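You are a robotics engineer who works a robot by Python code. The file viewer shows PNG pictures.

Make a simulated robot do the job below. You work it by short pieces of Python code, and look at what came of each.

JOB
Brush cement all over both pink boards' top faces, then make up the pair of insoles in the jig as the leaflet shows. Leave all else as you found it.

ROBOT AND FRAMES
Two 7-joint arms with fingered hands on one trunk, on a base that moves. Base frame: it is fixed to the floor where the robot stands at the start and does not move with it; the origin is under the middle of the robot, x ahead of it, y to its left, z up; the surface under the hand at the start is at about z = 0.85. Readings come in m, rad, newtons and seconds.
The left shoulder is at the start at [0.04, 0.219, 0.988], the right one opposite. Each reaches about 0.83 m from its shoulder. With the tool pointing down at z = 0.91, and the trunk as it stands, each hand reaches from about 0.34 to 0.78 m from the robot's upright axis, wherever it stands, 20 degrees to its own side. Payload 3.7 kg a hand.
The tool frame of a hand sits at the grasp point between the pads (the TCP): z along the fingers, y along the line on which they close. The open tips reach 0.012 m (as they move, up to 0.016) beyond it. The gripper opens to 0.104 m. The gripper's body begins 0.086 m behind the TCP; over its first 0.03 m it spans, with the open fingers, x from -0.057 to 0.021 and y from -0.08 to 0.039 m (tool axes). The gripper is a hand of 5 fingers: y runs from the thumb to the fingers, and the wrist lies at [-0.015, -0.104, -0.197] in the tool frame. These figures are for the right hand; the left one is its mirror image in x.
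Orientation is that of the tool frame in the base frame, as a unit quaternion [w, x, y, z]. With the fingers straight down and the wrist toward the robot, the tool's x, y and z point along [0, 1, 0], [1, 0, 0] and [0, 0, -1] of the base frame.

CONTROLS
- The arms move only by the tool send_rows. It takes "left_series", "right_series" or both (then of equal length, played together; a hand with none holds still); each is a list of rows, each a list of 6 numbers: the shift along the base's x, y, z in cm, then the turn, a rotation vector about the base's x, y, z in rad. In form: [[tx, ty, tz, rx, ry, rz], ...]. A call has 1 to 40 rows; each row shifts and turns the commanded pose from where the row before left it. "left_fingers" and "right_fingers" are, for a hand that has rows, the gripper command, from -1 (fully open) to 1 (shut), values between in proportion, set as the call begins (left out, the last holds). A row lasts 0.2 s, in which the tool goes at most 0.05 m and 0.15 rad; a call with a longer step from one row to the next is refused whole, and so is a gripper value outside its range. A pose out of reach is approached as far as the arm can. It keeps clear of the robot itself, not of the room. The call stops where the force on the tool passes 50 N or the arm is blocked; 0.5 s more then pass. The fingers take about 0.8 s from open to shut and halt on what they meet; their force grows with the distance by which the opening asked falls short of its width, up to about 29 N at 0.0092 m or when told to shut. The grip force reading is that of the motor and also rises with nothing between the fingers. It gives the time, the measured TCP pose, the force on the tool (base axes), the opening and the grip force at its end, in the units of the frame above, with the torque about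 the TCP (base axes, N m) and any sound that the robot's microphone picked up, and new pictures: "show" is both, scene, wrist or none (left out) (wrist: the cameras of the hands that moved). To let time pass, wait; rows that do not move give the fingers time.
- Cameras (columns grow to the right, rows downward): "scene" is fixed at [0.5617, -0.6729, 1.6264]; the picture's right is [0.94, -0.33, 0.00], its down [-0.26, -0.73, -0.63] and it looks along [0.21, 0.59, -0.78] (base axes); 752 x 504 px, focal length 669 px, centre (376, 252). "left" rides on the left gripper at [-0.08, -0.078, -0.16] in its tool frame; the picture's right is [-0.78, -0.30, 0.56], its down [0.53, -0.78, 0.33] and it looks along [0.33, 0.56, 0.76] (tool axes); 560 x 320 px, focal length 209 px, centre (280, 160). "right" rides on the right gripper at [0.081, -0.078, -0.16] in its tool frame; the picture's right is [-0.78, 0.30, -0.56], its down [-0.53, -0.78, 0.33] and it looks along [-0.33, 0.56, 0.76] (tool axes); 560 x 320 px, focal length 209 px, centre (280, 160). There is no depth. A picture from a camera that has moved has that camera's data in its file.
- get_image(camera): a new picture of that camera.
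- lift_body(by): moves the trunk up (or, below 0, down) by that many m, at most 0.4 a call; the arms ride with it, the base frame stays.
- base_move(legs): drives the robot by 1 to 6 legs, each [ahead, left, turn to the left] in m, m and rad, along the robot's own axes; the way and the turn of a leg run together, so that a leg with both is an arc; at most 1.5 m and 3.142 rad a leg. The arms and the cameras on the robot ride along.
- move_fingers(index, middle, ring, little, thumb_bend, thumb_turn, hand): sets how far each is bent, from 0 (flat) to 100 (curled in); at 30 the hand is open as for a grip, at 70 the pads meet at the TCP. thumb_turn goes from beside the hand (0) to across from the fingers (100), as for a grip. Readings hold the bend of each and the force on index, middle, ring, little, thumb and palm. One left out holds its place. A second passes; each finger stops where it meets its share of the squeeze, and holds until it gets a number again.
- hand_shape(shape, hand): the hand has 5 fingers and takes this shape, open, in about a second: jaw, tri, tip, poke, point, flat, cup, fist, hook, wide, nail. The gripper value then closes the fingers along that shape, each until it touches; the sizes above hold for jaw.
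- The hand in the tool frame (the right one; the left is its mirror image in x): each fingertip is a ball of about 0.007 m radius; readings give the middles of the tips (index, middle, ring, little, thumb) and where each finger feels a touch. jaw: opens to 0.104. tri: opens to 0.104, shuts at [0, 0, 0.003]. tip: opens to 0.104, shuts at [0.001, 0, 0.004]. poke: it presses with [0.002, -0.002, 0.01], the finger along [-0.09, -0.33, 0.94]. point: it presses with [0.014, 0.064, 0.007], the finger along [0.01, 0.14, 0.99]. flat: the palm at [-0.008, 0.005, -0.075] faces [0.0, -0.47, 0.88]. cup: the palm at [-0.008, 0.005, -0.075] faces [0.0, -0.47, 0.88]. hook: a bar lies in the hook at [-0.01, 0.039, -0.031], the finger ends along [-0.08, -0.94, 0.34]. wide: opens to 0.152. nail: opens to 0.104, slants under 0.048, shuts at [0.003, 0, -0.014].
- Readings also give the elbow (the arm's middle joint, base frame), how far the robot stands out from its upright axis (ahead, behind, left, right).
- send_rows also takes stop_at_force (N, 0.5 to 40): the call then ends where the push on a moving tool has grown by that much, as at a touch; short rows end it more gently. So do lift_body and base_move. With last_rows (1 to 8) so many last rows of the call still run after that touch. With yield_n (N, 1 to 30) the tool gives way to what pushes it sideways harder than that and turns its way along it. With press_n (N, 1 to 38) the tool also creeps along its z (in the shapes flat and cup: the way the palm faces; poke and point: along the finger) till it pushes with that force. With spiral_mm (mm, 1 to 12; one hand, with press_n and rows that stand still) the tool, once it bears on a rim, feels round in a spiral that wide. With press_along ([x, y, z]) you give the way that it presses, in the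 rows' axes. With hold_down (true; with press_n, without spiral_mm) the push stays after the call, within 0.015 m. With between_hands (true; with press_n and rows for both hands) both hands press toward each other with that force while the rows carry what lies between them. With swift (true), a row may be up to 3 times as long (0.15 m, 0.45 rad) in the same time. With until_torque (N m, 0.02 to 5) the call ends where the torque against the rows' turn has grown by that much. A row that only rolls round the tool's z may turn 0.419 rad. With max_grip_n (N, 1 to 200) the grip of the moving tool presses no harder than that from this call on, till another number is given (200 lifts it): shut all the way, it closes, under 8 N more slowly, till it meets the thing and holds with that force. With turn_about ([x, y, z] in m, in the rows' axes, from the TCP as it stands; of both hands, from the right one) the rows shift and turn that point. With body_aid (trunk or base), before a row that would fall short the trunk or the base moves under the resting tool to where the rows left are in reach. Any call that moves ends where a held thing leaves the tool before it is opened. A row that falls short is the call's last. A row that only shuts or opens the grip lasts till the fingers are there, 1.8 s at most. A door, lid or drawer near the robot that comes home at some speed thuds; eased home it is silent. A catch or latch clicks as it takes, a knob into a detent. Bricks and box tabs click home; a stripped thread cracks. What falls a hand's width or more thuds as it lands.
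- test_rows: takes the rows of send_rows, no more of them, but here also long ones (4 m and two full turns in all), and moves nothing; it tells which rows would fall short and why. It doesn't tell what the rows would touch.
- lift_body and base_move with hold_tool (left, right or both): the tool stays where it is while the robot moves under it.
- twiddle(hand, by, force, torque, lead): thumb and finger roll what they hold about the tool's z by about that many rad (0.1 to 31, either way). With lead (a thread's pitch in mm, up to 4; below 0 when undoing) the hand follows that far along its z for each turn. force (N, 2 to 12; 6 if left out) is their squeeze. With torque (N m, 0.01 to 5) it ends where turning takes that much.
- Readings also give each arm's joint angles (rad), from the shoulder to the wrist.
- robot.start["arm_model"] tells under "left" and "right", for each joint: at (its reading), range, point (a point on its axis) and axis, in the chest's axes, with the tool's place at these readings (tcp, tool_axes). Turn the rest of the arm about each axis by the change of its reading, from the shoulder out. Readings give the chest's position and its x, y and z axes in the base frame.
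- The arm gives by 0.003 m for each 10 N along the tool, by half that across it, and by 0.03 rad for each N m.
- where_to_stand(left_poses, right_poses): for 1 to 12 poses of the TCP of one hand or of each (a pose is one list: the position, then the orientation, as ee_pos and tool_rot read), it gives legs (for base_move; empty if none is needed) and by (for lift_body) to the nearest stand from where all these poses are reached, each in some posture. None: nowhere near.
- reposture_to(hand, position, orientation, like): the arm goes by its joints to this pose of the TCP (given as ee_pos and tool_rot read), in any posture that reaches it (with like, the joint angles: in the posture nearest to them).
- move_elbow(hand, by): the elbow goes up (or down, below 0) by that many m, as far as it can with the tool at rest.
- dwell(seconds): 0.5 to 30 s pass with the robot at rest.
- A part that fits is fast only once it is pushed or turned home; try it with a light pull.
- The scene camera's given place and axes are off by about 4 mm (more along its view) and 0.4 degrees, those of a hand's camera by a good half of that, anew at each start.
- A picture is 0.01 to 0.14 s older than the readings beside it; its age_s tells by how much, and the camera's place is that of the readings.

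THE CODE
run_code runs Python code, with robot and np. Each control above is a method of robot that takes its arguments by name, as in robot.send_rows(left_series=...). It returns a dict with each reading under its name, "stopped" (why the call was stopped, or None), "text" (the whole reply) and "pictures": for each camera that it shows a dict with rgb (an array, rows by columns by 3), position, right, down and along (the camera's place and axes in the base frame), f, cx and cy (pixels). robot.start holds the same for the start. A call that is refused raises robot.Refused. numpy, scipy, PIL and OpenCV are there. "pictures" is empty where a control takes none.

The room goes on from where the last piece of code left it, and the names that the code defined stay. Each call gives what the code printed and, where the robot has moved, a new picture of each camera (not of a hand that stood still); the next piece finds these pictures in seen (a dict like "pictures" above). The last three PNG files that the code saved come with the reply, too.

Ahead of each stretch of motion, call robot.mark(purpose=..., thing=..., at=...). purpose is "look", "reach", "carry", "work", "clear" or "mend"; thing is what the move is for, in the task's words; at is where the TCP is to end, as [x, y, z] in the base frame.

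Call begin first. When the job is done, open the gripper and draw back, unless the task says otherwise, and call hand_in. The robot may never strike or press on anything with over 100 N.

Request:
begin()

```text
The code runs in /workdir/runs/start0.
clock: 0.0
left_ee_pos: [0.4793, 0.2398, 1.0227]
left_tool_rot: [0.0, 0.707, 0.707, -0.001]
left_wrist_force: [0.5, 0.4, 0.3]
left_ft_torque: [-0.04, 0.01, 0.06]
left_opening: 0.1038
left_grasp_force: 0.0
left_shape: jaw
left_bend: [30.0, 30.0, 30.0, 30.0, 30.0, 97.0]
left_finger forces: [0.0, 0.0, 0.1, 0.1, 0.0, 0.1]
left_fingertips: [[-0.0057, 0.0583, 0.0028], [0.0108, 0.0585, 0.0044], [0.0282, 0.0601, -0.0011], [0.043, 0.0568, -0.0186], [-0.0003, -0.0596, 0.0019]]
left_joint angles: [1.567, 0.756, -0.712, 1.812, 1.175, -2.012, 0.764]
left_elbow: [0.2813, 0.4289, 1.0035]
right_ee_pos: [0.5524, -0.1653, 1.0563]
right_tool_rot: [-0.001, 0.707, 0.707, -0.001]
right_wrist_force: [0.5, 0.3, -0.5]
right_ft_torque: [0.06, -0.02, -0.01]
right_opening: 0.1036
right_grasp_force: 0.0
right_shape: jaw
right_bend: [30.0, 30.0, 30.0, 30.0, 30.0, 97.0]
right_finger forces: [0.0, 0.1, 0.0, 0.0, 0.0, 0.0]
right_fingertips: [[0.0061, 0.0584, 0.0028], [-0.011, 0.0594, 0.0047], [-0.0283, 0.0596, -0.0001], [-0.0428, 0.0568, -0.0192], [0.0003, -0.0593, 0.0023]]
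right_joint angles: [1.852, 0.539, -1.084, 1.428, -1.93, 1.801, -2.374]
right_elbow: [0.3051, -0.3636, 1.0765]
trunk travel left (down, up): [-0.225, 0.246]
robot x, y, heading: [0.0037, -0.0003, -0.002]
stands out: [0.629, 0.427, 0.507, 0.445]
chest position: [0.0022, 0.0013, 0.9878]
chest axes: [[1.0, 0.0, -0.0019], [0.0, 1.0, -0.0004], [0.0019, 0.0004, 1.0]]
at 0 s; pictures: scene, right, left
```

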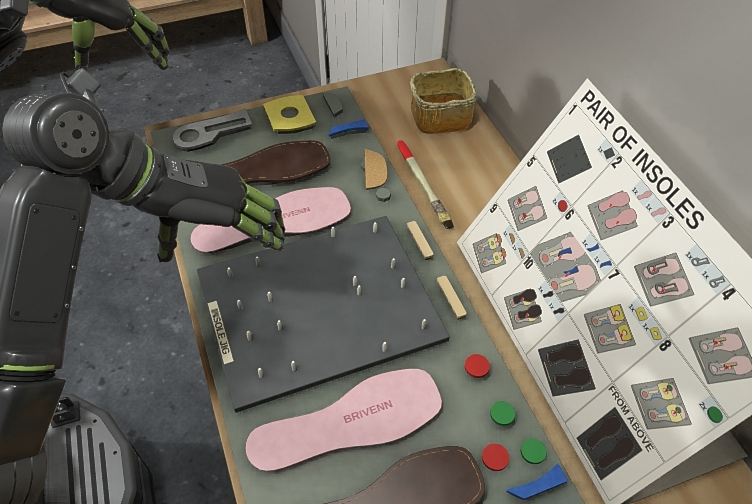

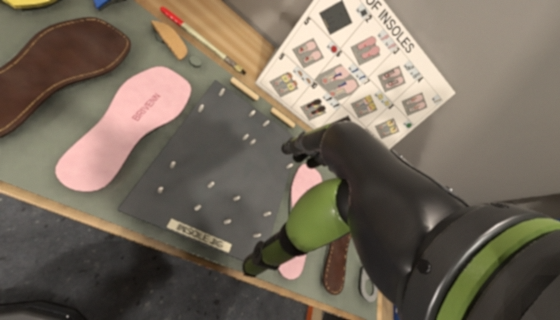

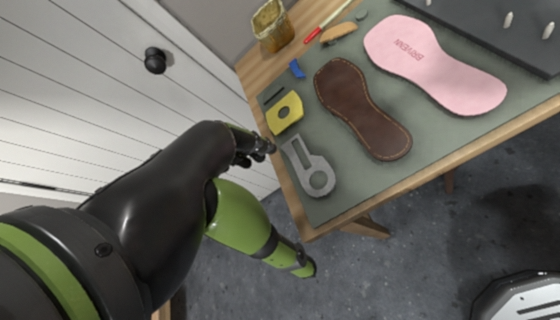

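```python
from PIL import Image
import cv2, os
print(robot.start.keys())
P=robot.start['pictures']
for k,v in P.items():
    print(k,{a:(b if a!='rgb' else b.shape) for a,b in v.items()})
def save(img,name,box=None,s=3):
    im=Image.fromarray(np.asarray(img).astype(np.uint8))
    if box: im=im.crop(box)
    im=im.resize((int(im.width*s),int(im.height*s)),Image.LANCZOS)
    im.save(name)
# average many
ims=[robot.get_image(camera='scene') for i in range(8)]
print(ims[0].keys())
```

```text
dict_keys(['stopped', 'text', 'clock', 'left_ee_pos', 'left_tool_rot', 'left_wrist_force', 'left_ft_torque', 'left_opening', 'left_grasp_force', 'left_shape', 'left_bend', 'left_finger forces', 'left_fingertips', 'left_joint angles', 'left_elbow', 'right_ee_pos', 'right_tool_rot', 'right_wrist_force', 'right_ft_torque', 'right_opening', 'right_grasp_force', 'right_shape', 'right_bend', 'right_finger forces', 'right_fingertips', 'right_joint angles', 'right_elbow', 'trunk travel left (down, up)', 'robot x, y, heading', 'stands out', 'chest position', 'chest axes', 'pictures', 'arm_model'])
scene {'position': array([ 0.5617, -0.6729,  1.6264]), 'right': array([ 0.9432, -0.3322,  0.    ]), 'down': array([-0.2582, -0.7331, -0.6292]), 'along': array([ 0.209 ,  0.5935, -0.7772]), 'f': 668.9, 'cx': 376.0, 'cy': 252.0, 'age_s': 0.039, 'rgb': (504, 752, 3)}
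right {'position': array([ 0.4753, -0.0846,  1.2152]), 'right': array([ 0.296 , -0.7767,  0.5561]), 'down': array([-0.7776, -0.5339, -0.332 ]), 'along': array([ 0.5547, -0.3341, -0.762 ]), 'f': 209.0, 'cx': 280.0, 'cy': 160.0, 'age_s': 0.017, 'rgb': (320, 560, 3)}
left {'position': array([0.4034, 0.1602, 1.1813]), 'right': array([-0.297 , -0.7768, -0.5555]), 'down': array([-0.7779,  0.5342, -0.331 ]), 'along': array([ 0.5538,  0.3338, -0.7628]), 'f': 209.0, 'cx': 280.0, 'cy': 160.0, 'age_s': 0.038, 'rgb': (320, 560, 3)}
dict_keys(['stopped', 'text', 'taken', 'pictures'])
at 0 s; pictures: none, as the robot has not moved
```

```python
def avg(cam,n=8):
    ps=[robot.get_image(camera=cam)['pictures'][cam] for i in range(n)]
    p=dict(ps[-1]); p['rgb']=np.mean([q['rgb'].astype(float) for q in ps],0)
    return p
S0=avg('scene',16); R0=avg('right',8); L0=avg('left',8)
save(S0['rgb'],'a.png',(450,70,752,504),4)
save(S0['rgb'],'b.png',(140,50,500,300),4)
save(S0['rgb'],'c.png',(190,250,600,504),3.5)
print(robot.start['arm_model'])
```

```text
{'left': {'at': [1.56783, 0.7552, -0.71279, 1.81078, 1.17461, -2.01167, 0.76376], 'range': [[-1.15192, 2.96706], [-0.40143, 2.56563], [-2.56563, 2.56563], [0.03491, 2.51327], [-2.86234, 2.86234], [-2.00713, 2.00713], [-3.00197, 3.00197]], 'point': [[0.0382, 0.1502, 0.0007], [0.0382, 0.2187, 0.0007], [0.1075, 0.284, 0.0007], [0.2781, 0.4266, 0.0157], [0.319, 0.379, 0.0881], [0.3714, 0.2545, 0.2343], [0.4046, 0.2545, 0.1905]], 'axis': [[0.0, -1.0, -0.0004], [0.0011, -0.0004, 1.0], [-0.7281, -0.6855, 0.0005], [0.5179, -0.5506, -0.6547], [-0.2631, 0.6258, -0.7343], [-0.5512, -0.7222, -0.4179], [-0.6039, -0.0004, 0.7971]], 'slides': [False, False, False, False, False, False, False], 'tcp': [0.4764, 0.2396, 0.0373], 'tool_axes': [[-0.0002,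 1.0, 0.0003], [1.0, 0.0002, 0.0026], [0.0026, 0.0003, -1.0]]}, 'right': {'at': [1.85179, 0.54018, -1.08385, 1.4275, -1.93033, 1.80083, -2.37295], 'range': [[-1.15192, 2.96706], [-0.40143, 2.56563], [-2.56563, 2.56563], [0.03491, 2.51327], [-2.86234, 2.86234], [-2.00713, 2.00713], [-3.00197, 3.00197]], 'point': [[0.0382, -0.151, 0.0006], [0.0382, -0.2195, 0.0006], [0.1165, -0.2685, 0.0233], [0.3055, -0.3675, 0.088], [0.3603, -0.3165, 0.1477], [0.444, -0.1818, 0.2681], [0.4772, -0.1818, 0.2243]], 'axis': [[0.0, -1.0, -0.0004], [0.2791, 0.0004, -0.9602], [0.8235, -0.5144, 0.2392], [-0.4778, -0.4016, 0.7813], [0.4202, 0.6765, 0.6047], [-0.554, 0.7191, -0.4195], [0.6039, 0.0003, -0.7971]], 'slides': [False, False, False, False, False, False, False], 'tcp': [0.5489, -0.1667, 0.0712], 'tool_axes': [[0.0, 1.0, 0.0004], [1.0, 0.0, 0.0026], [0.0026, 0.0004, -1.0]]}}
at 0 s; pictures: a.png, b.png, c.png
```

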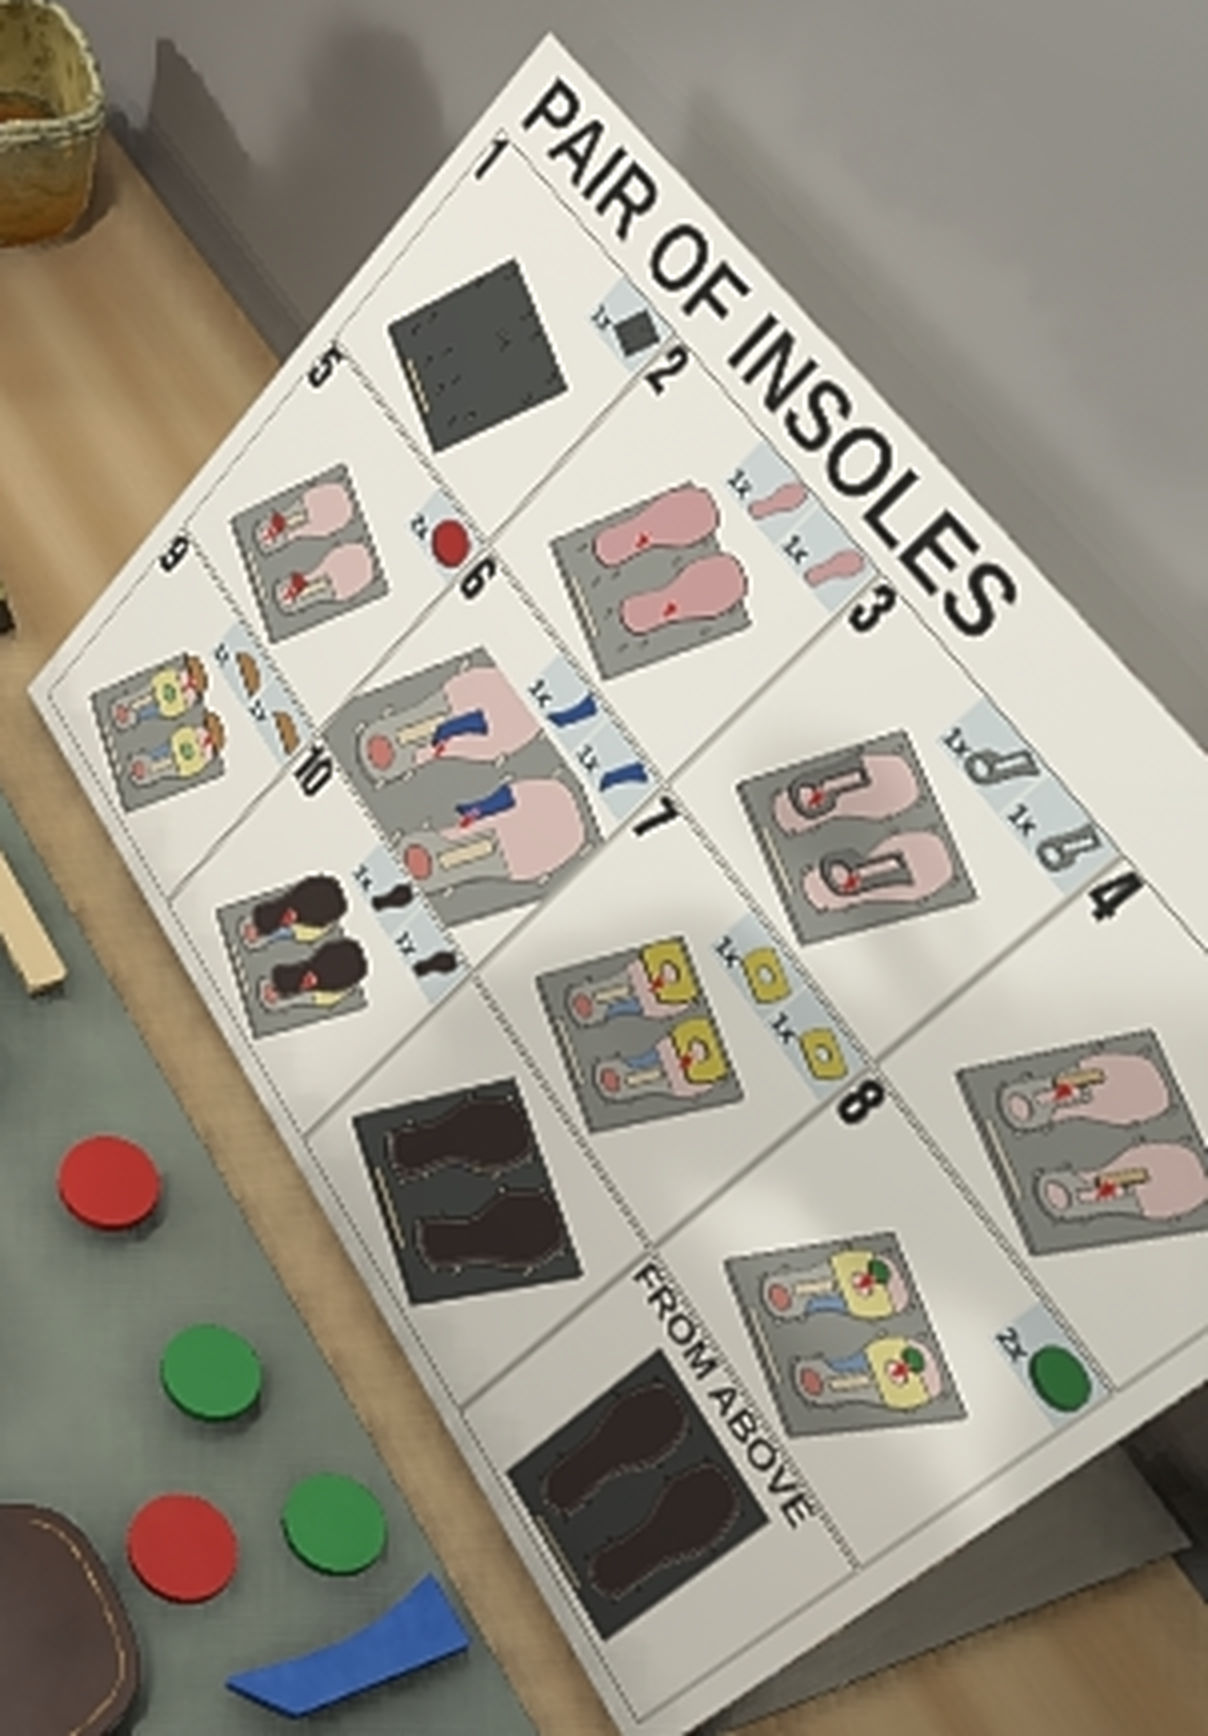

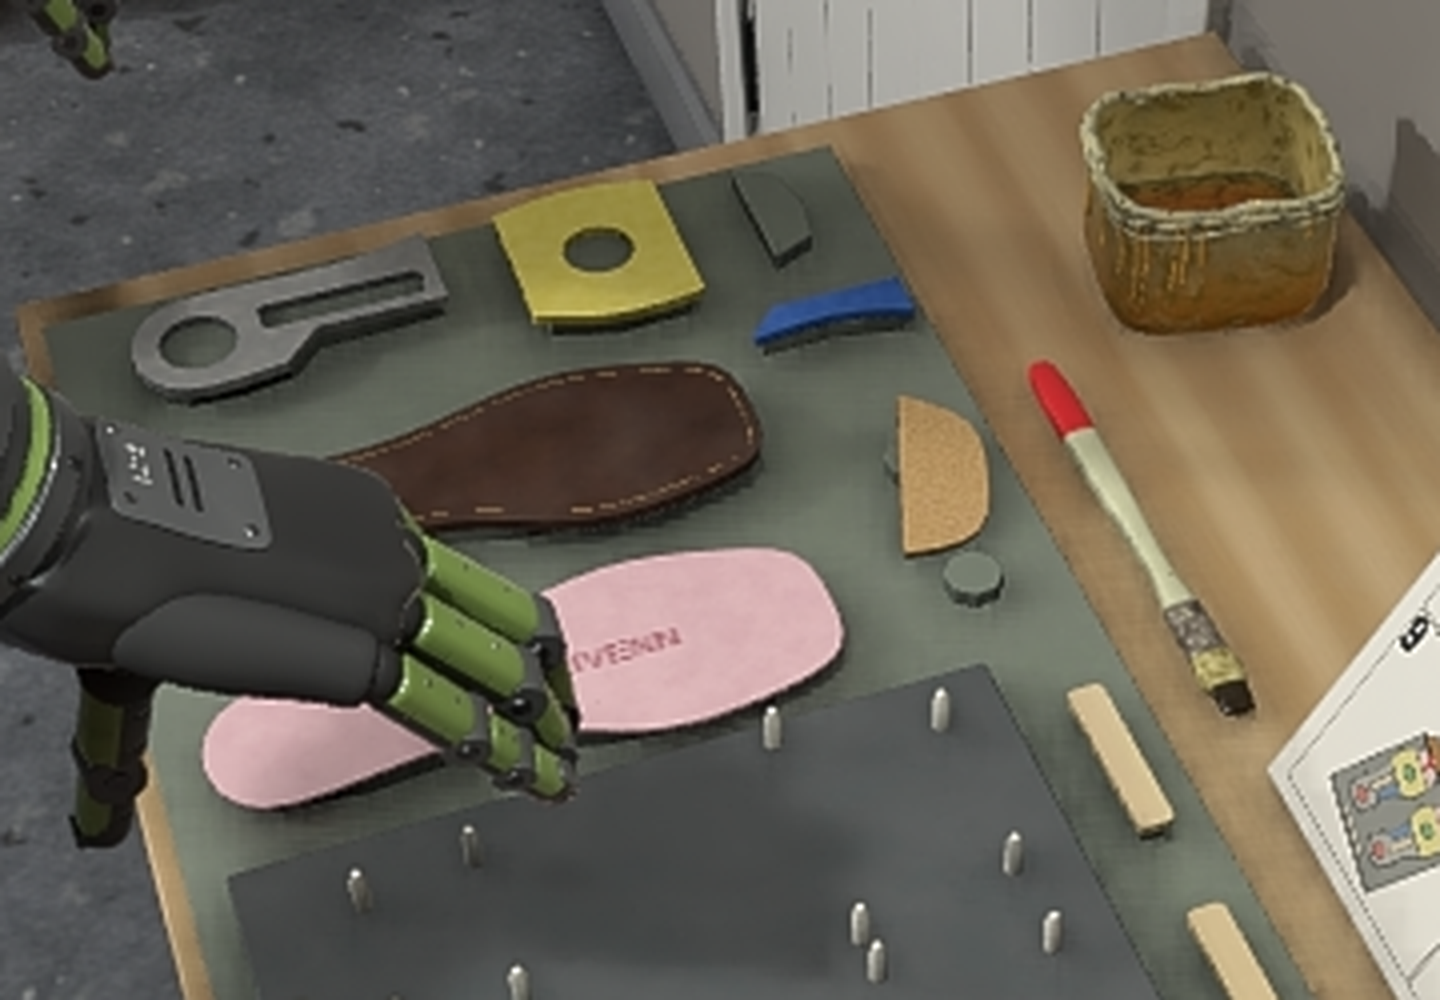

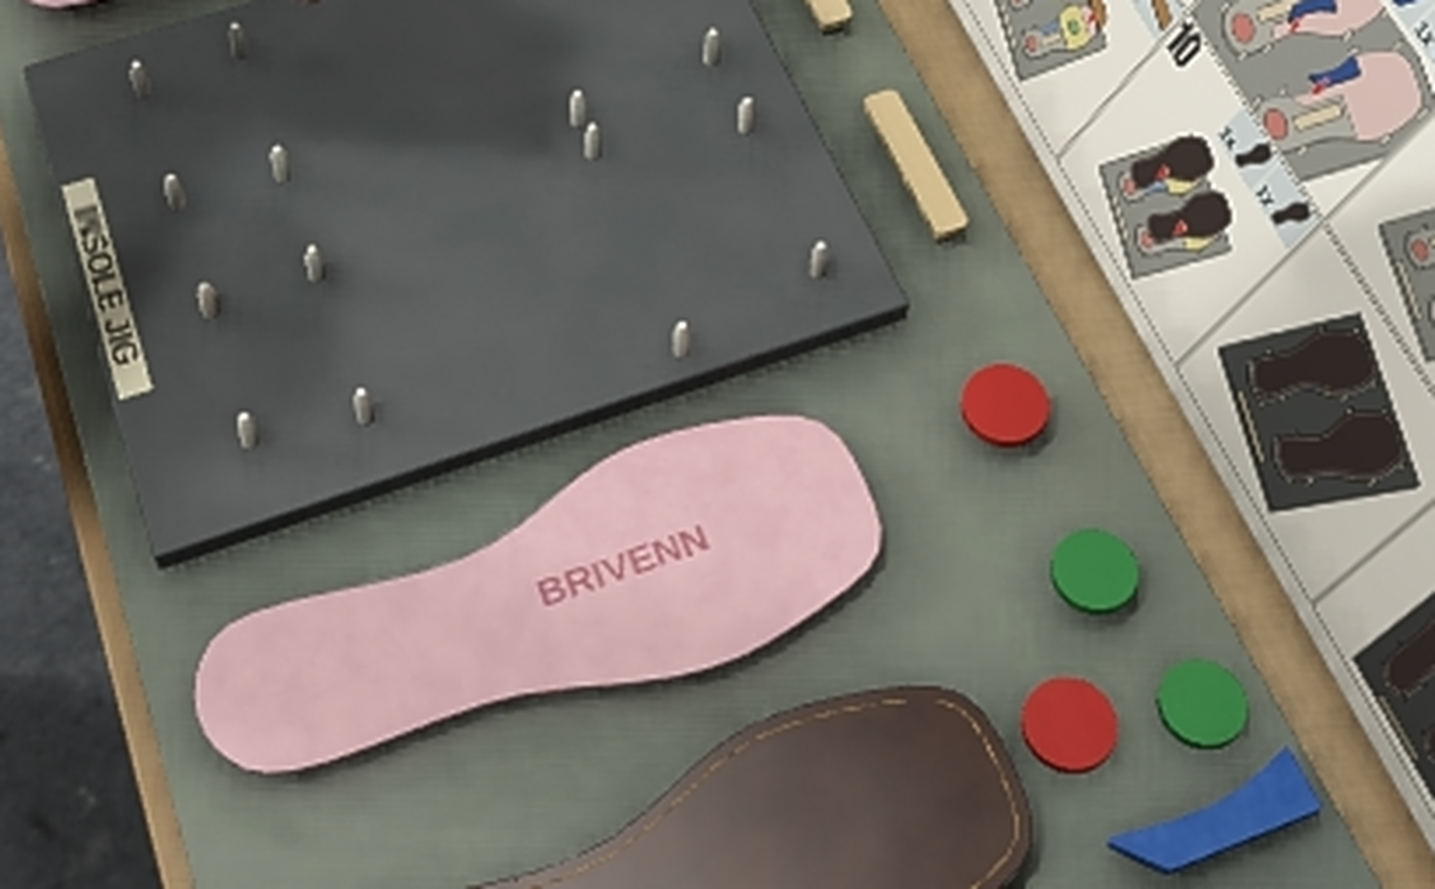

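```python
def ray(p,u,v):
    d=p['along']+p['right']*(u-p['cx'])/p['f']+p['down']*(v-p['cy'])/p['f']
    return np.array(p['position']),d/np.linalg.norm(d)
def onz(p,u,v,z):
    o,d=ray(p,u,v); return o+d*(z-o[2])/d[2]
def proj(p,X):
    X=np.asarray(X,float)-p['position']
    a=X@p['along']
    return np.stack([p['cx']+p['f']*(X@p['right'])/a,p['cy']+p['f']*(X@p['down'])/a],-1)
def tri(obs):
    A=np.zeros((3,3));b=np.zeros(3)
    for p,u,v in obs:
        o,d=ray(p,u,v); M=np.eye(3)-np.outer(d,d); A+=M;b+=M@o
    X=np.linalg.solve(A,b)
    return X,[np.round(proj(p,X)-[u,v],1) for p,u,v in obs]
def ortho(p,z,xr,yr,res=0.0005,grid=0.02,name=None):
    # picture: up = +x, left = +y
    xs=np.arange(xr[1],xr[0],-res); ys=np.arange(yr[1],yr[0],-res)
    Y,X=np.meshgrid(ys,xs)
    W=np.stack([X,Y,np.full_like(X,z)],-1)
    uv=proj(p,W).astype(np.float32)
    a=(W-p['position'])@p['along']
    uv[a<0]=-100
    im=cv2.remap(np.asarray(p['rgb']).astype(np.float32),uv[...,0]-0.5+OFF,uv[...,1]-0.5+OFF,cv2.INTER_CUBIC)
    im=np.clip(im,0,255).astype(np.uint8)
    if grid:
        im=np.ascontiguousarray(im); ov=im.copy()
        for x in np.arange(np.ceil(xr[0]/grid)*grid,xr[1],grid):
            r=int(round((xr[1]-x)/res)); cv2.line(ov,(0,r),(im.shape[1],r),(0,255,255),1)
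            cv2.putText(im,'%.2f'%x,(2,r-2),cv2.FONT_HERSHEY_SIMPLEX,0.4,(255,255,0),1);cv2.putText(ov,'%.2f'%x,(2,r-2),cv2.FONT_HERSHEY_SIMPLEX,0.4,(255,255,0),1)
        for y in np.arange(np.ceil(yr[0]/grid)*grid,yr[1],grid):
            c=int(round((yr[1]-y)/res)); cv2.line(ov,(c,0),(c,im.shape[0]),(0,255,255),1)
            cv2.putText(im,'%.2f'%y,(c+2,12),cv2.FONT_HERSHEY_SIMPLEX,0.4,(255,255,0),1);cv2.putText(ov,'%.2f'%y,(c+2,12),cv2.FONT_HERSHEY_SIMPLEX,0.4,(255,255,0),1)
        im=cv2.addWeighted(im,0.75,ov,0.25,0)
    if name: Image.fromarray(im).save(name)
    return im
OFF=0.0
ortho(S0,0.86,(0.35,1.05),(-0.65,0.35),0.0007,0.05,'a.png')
# leaflet
src=np.float32([[450+550/4,70+32/4],[450+27/4,70+690/4],[450+640/4,70+1745/4],[450+1208/4,70+755/4]])
save(R0['rgb'],'b.png',None,3)
save(L0['rgb'],'c.png',None,3)
```

```text
at 0 s; pictures: a.png, b.png, c.png
```

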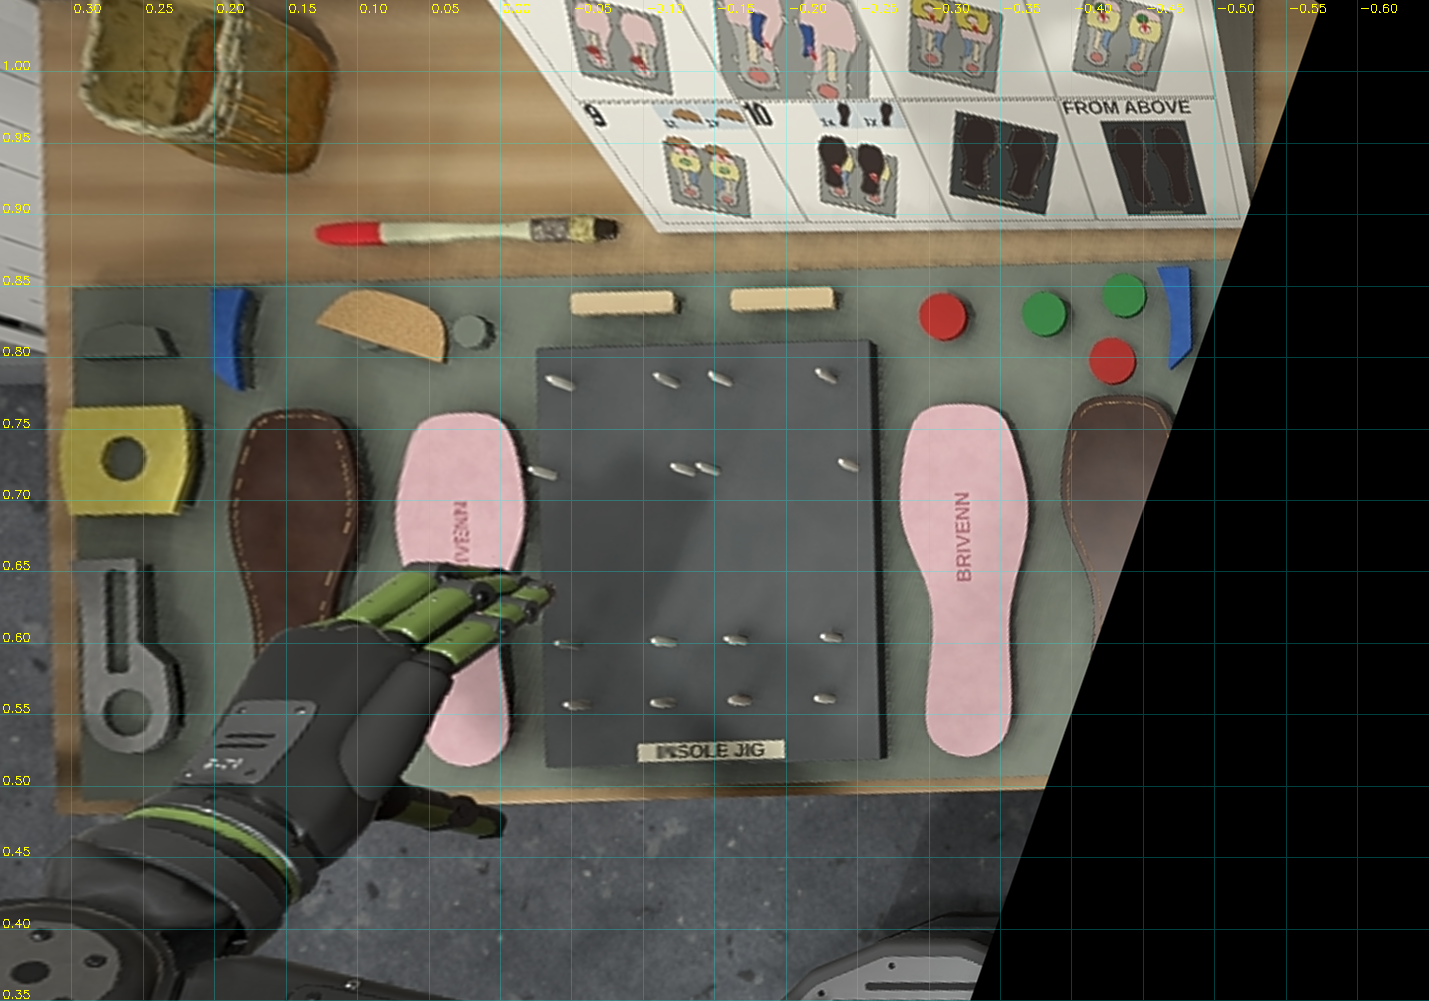

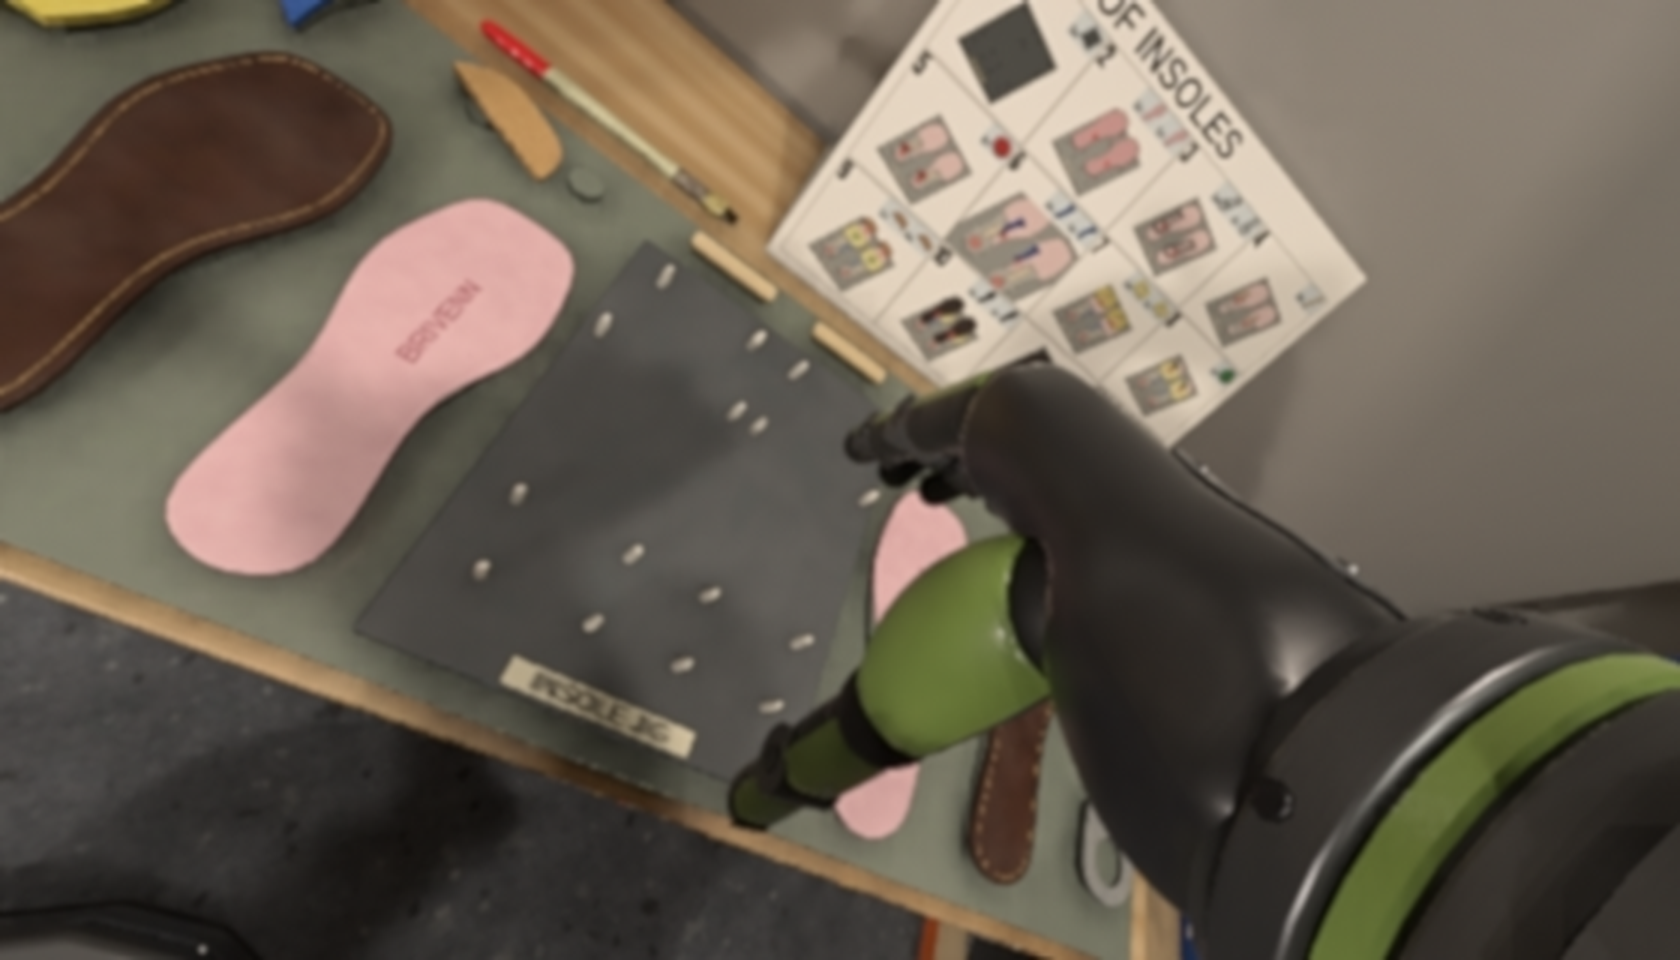

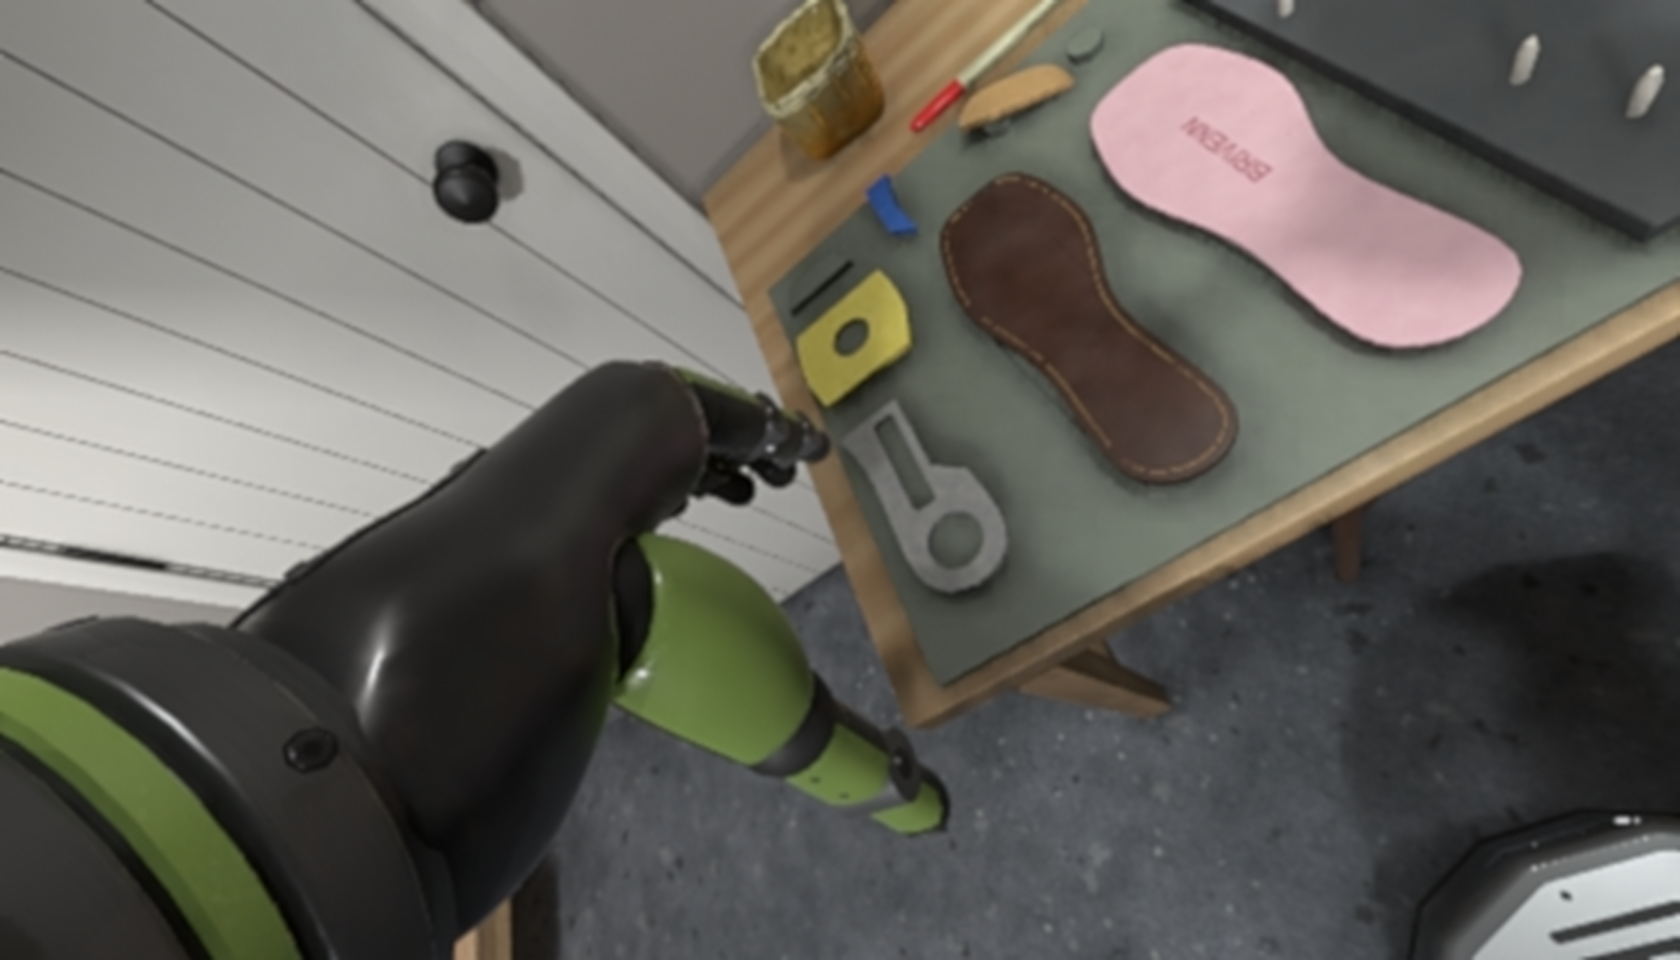

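```python
# leaflet corners via triangulation scene + right cam
sc=lambda x,y:(450+x/4,70+y/4)
BL=tri([(S0,*sc(27,690)),(R0,767/3,248/3)]);print(BL)
BR=tri([(S0,*sc(640,1745)),(R0,1168/3,450/3)]);print(BR)
# homography from panel corners
src=np.float32([sc(550,32),sc(27,690),sc(637,1745),sc(1208,755)])
# use grid pts: panel 1 top-left, panel 9 bottom-left, last panel bottom-right, panel 8 bottom-right
src=np.float32([sc(503,130),sc(50,695),sc(640,1720),sc(1113,1390)])
W=400;H=340
dst=np.float32([[0,0],[0,3*H],[4*W,3*H],[4*W,H]])+30
Hm=cv2.getPerspectiveTransform(src-0.5,dst)
im=cv2.warpPerspective(S0['rgb'].astype(np.float32),Hm,(4*W+60,3*H+60),flags=cv2.INTER_LANCZOS4)
bl=cv2.GaussianBlur(im,(0,0),3); im=np.clip(im+0.7*(im-bl),0,255)
save(im,'a.png',None,1)
LEAF=im
save(im,'b.png',(30,30,860,720),2)
save(im,'c.png',(830,30,1660,720),2)
```

```text
(array([ 0.88877415, -0.10786727,  0.85566093]), [array([-0.2,  0.3]), array([ 0. , -0.3])])
(array([ 0.89017078, -0.51952975,  0.93520858]), [array([ 14.5, -26.1]), array([-1.1, 10.9])])
at 0 s; pictures: a.png, b.png, c.png
```

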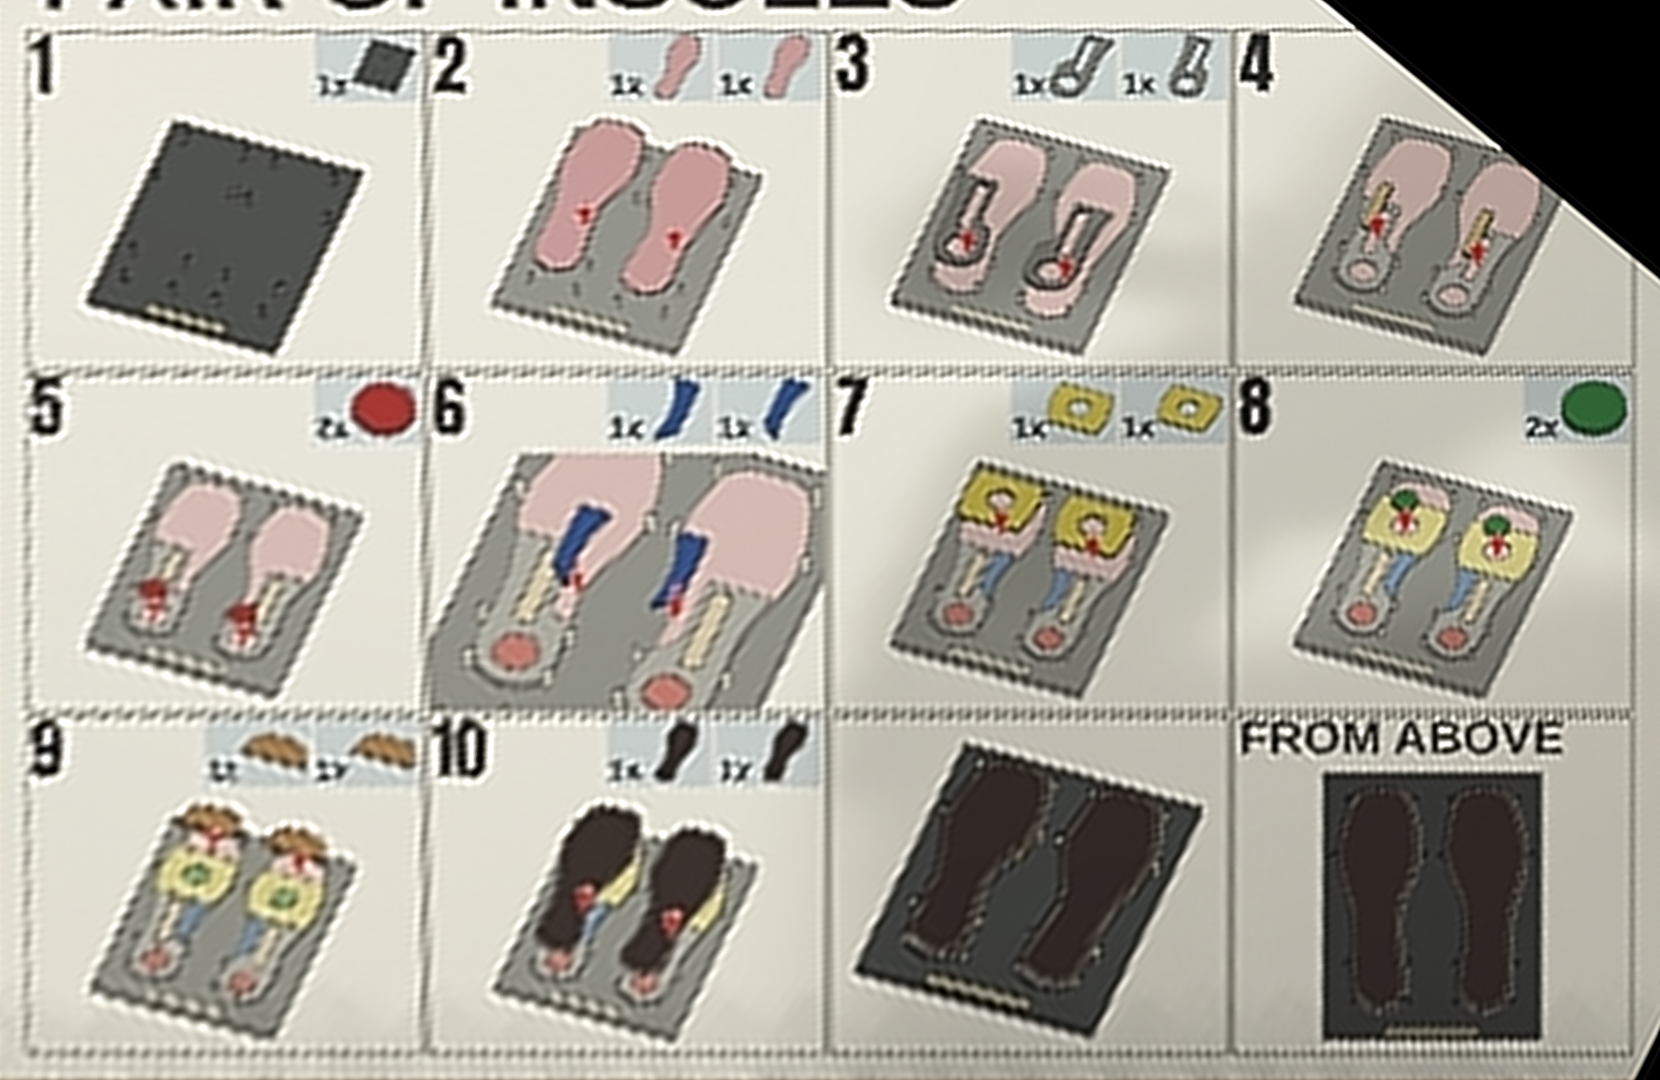

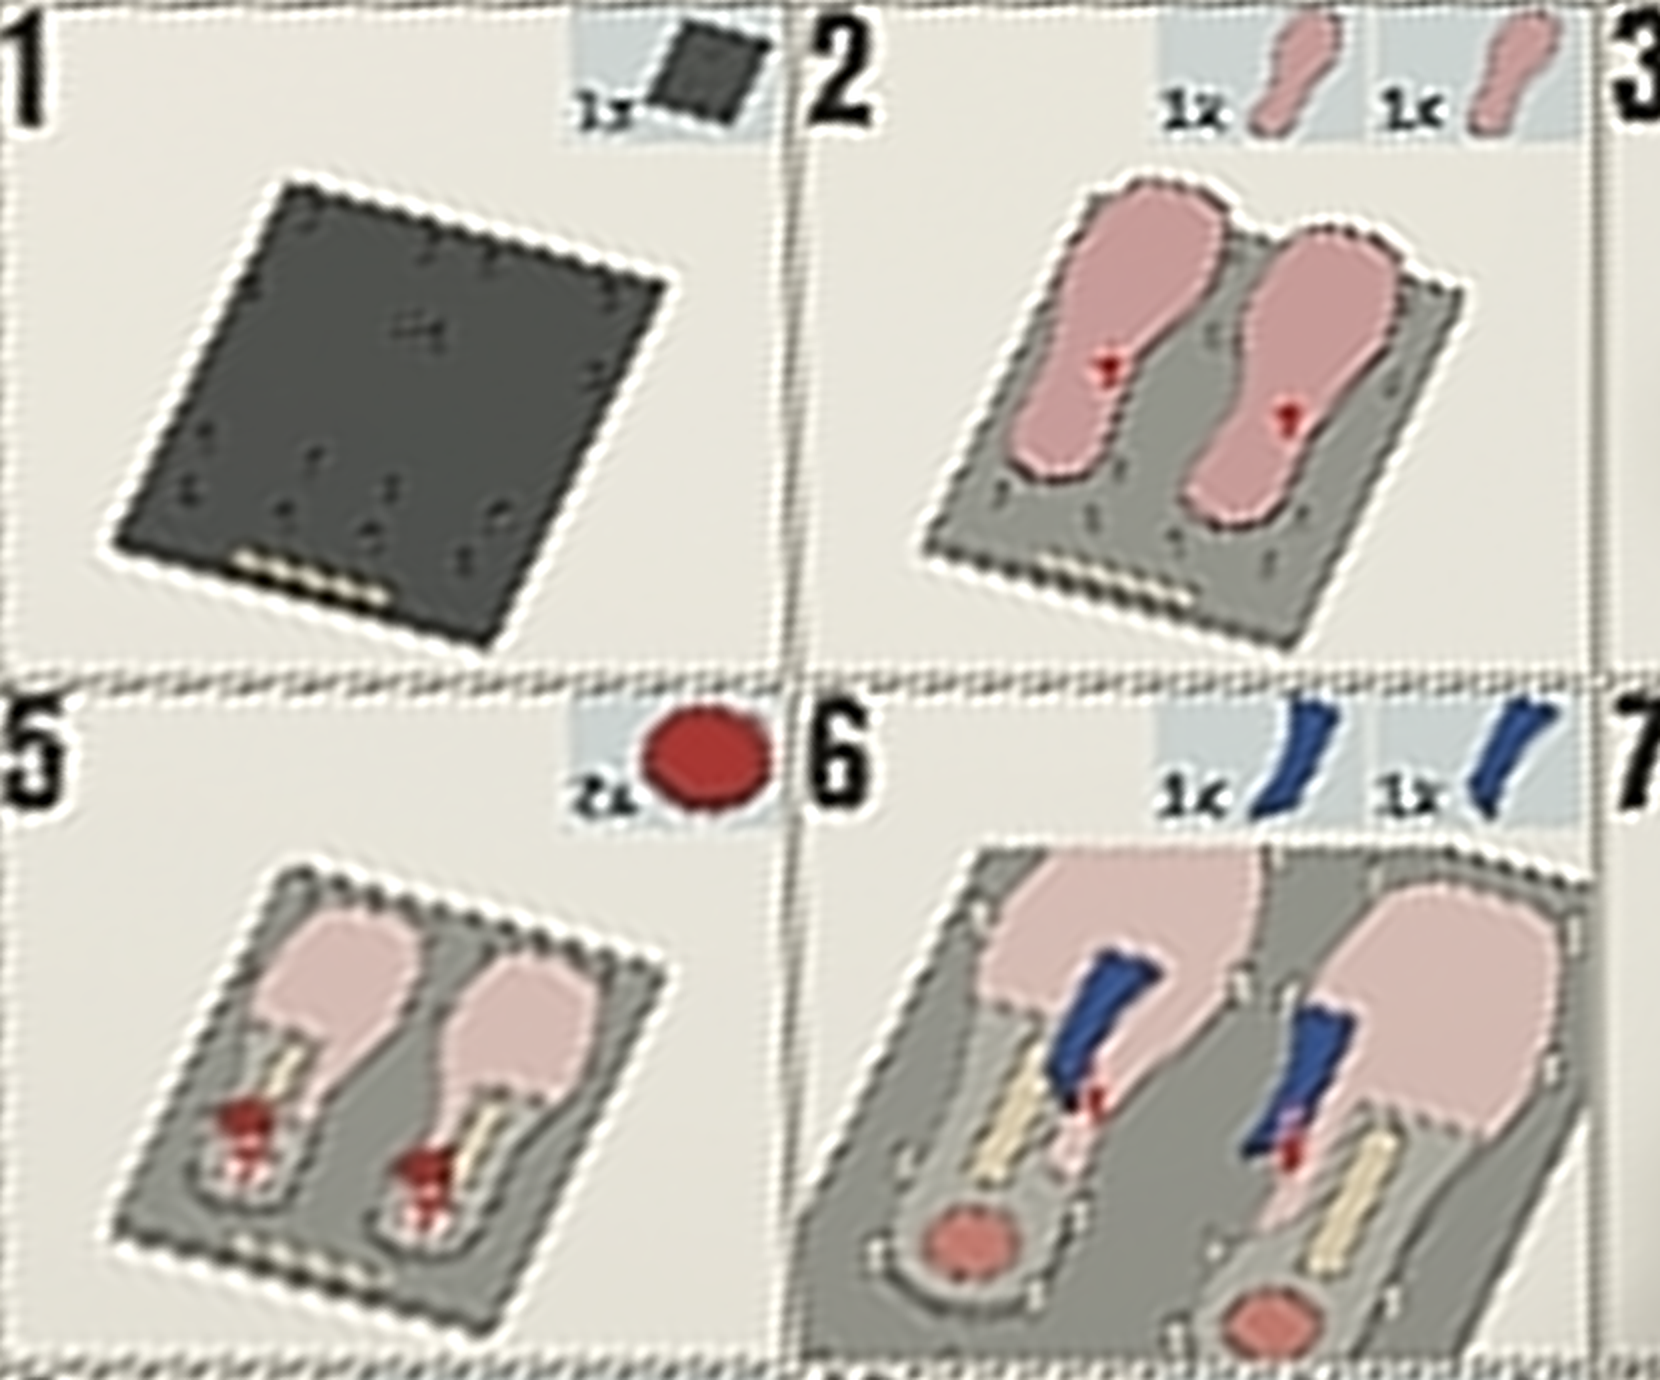

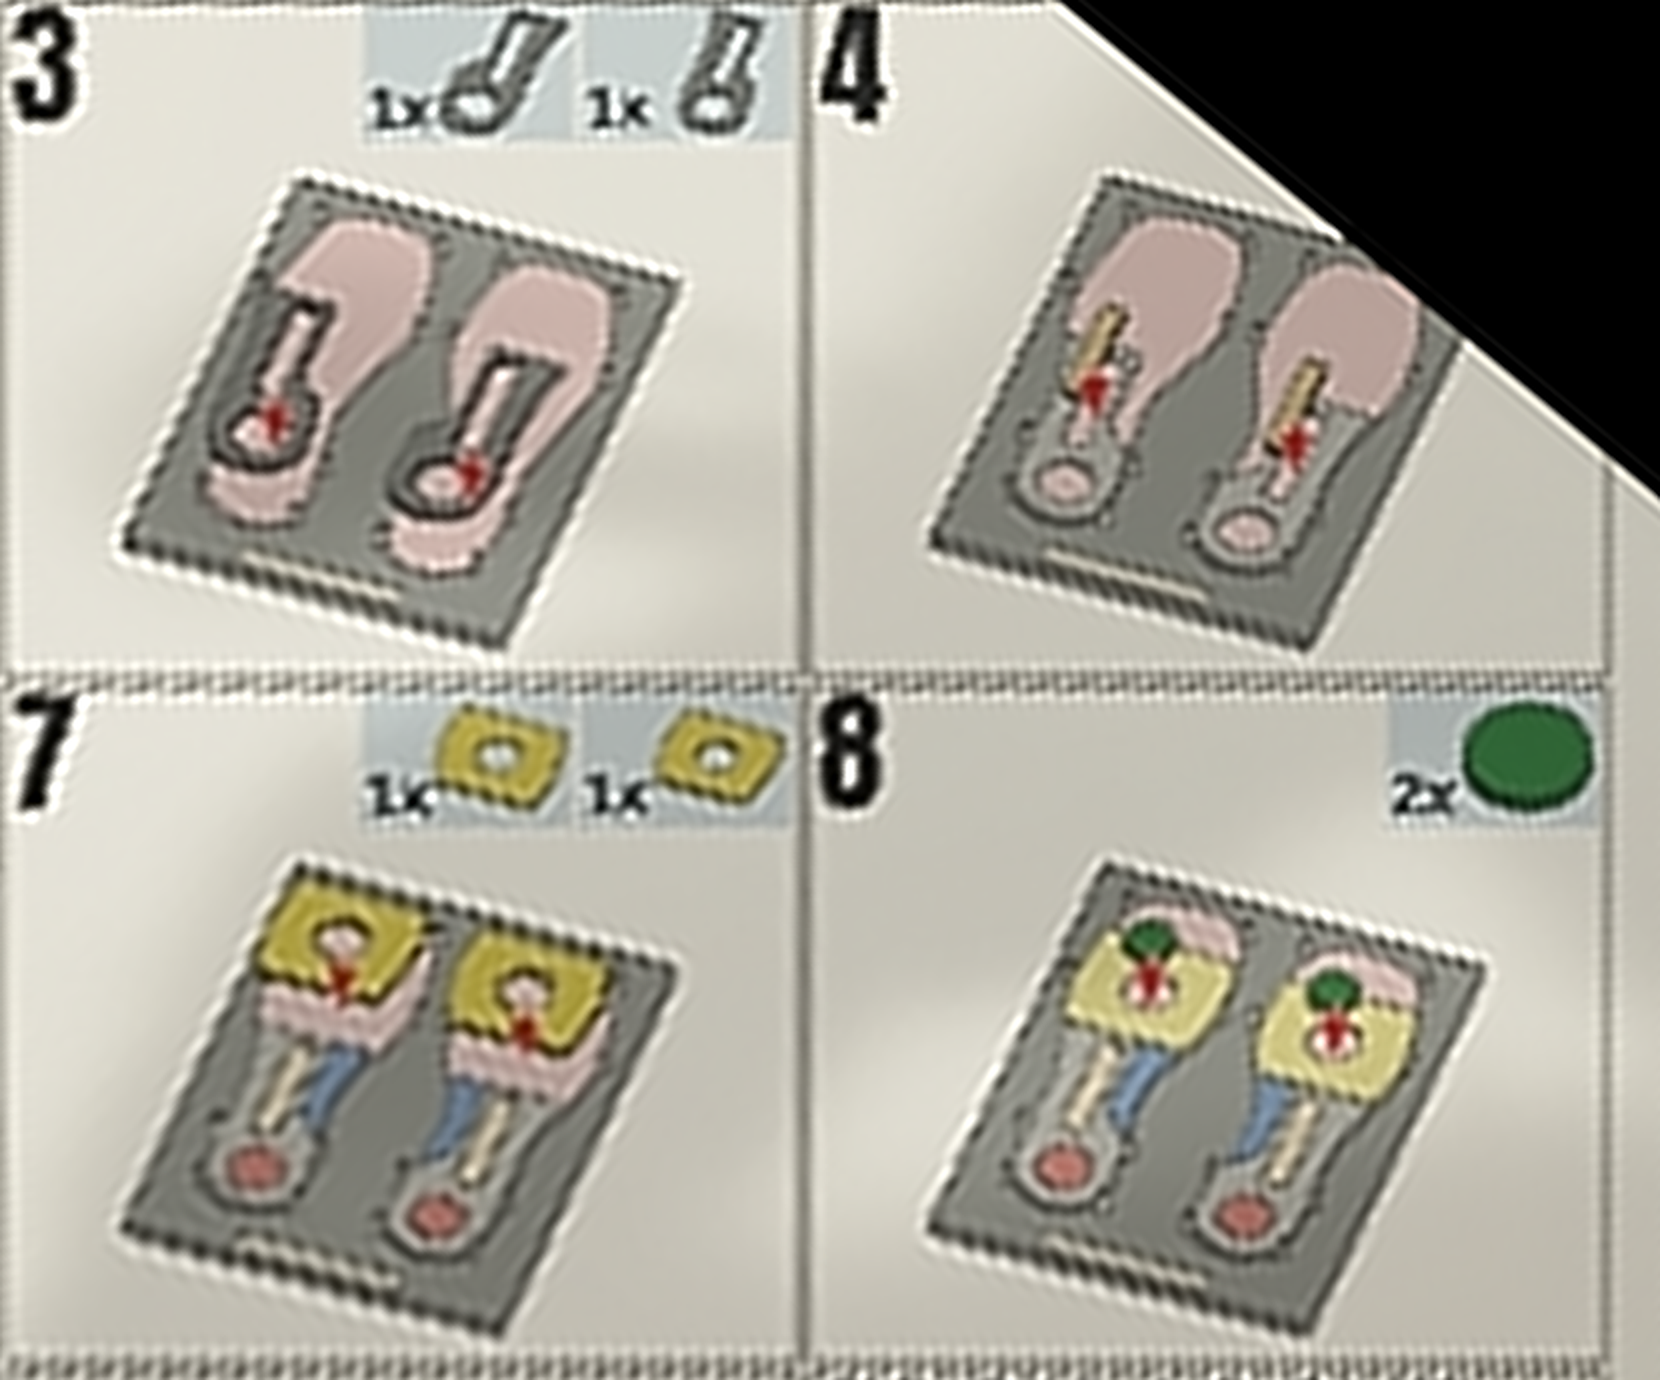

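```python
def zoom(p,box,s,name,step=10):
    im=Image.fromarray(np.clip(p['rgb'],0,255).astype(np.uint8)).crop(box)
    im=np.array(im.resize((int(im.width*s),int(im.height*s)),Image.BICUBIC))
    for u in range((box[0]//step+1)*step,box[2],step):
        x=int((u-box[0])*s); cv2.line(im,(x,0),(x,8),(255,255,0),1)
        if u%(2*step)==0: cv2.putText(im,str(u),(x-12,22),cv2.FONT_HERSHEY_SIMPLEX,0.45,(255,255,0),1)
    for v in range((box[1]//step+1)*step,box[3],step):
        y=int((v-box[1])*s); cv2.line(im,(0,y),(8,y),(255,255,0),1)
        if v%(2*step)==0: cv2.putText(im,str(v),(10,y+4),cv2.FONT_HERSHEY_SIMPLEX,0.45,(255,255,0),1)
    if name: Image.fromarray(im).save(name)
    return im
zoom(S0,(340,60,490,240),8,'a.png')
zoom(R0,(120,0,300,150),8,'b.png')
zoom(L0,(240,0,400,140),8,'c.png')
```

```text
at 0 s; pictures: a.png, b.png, c.png
```

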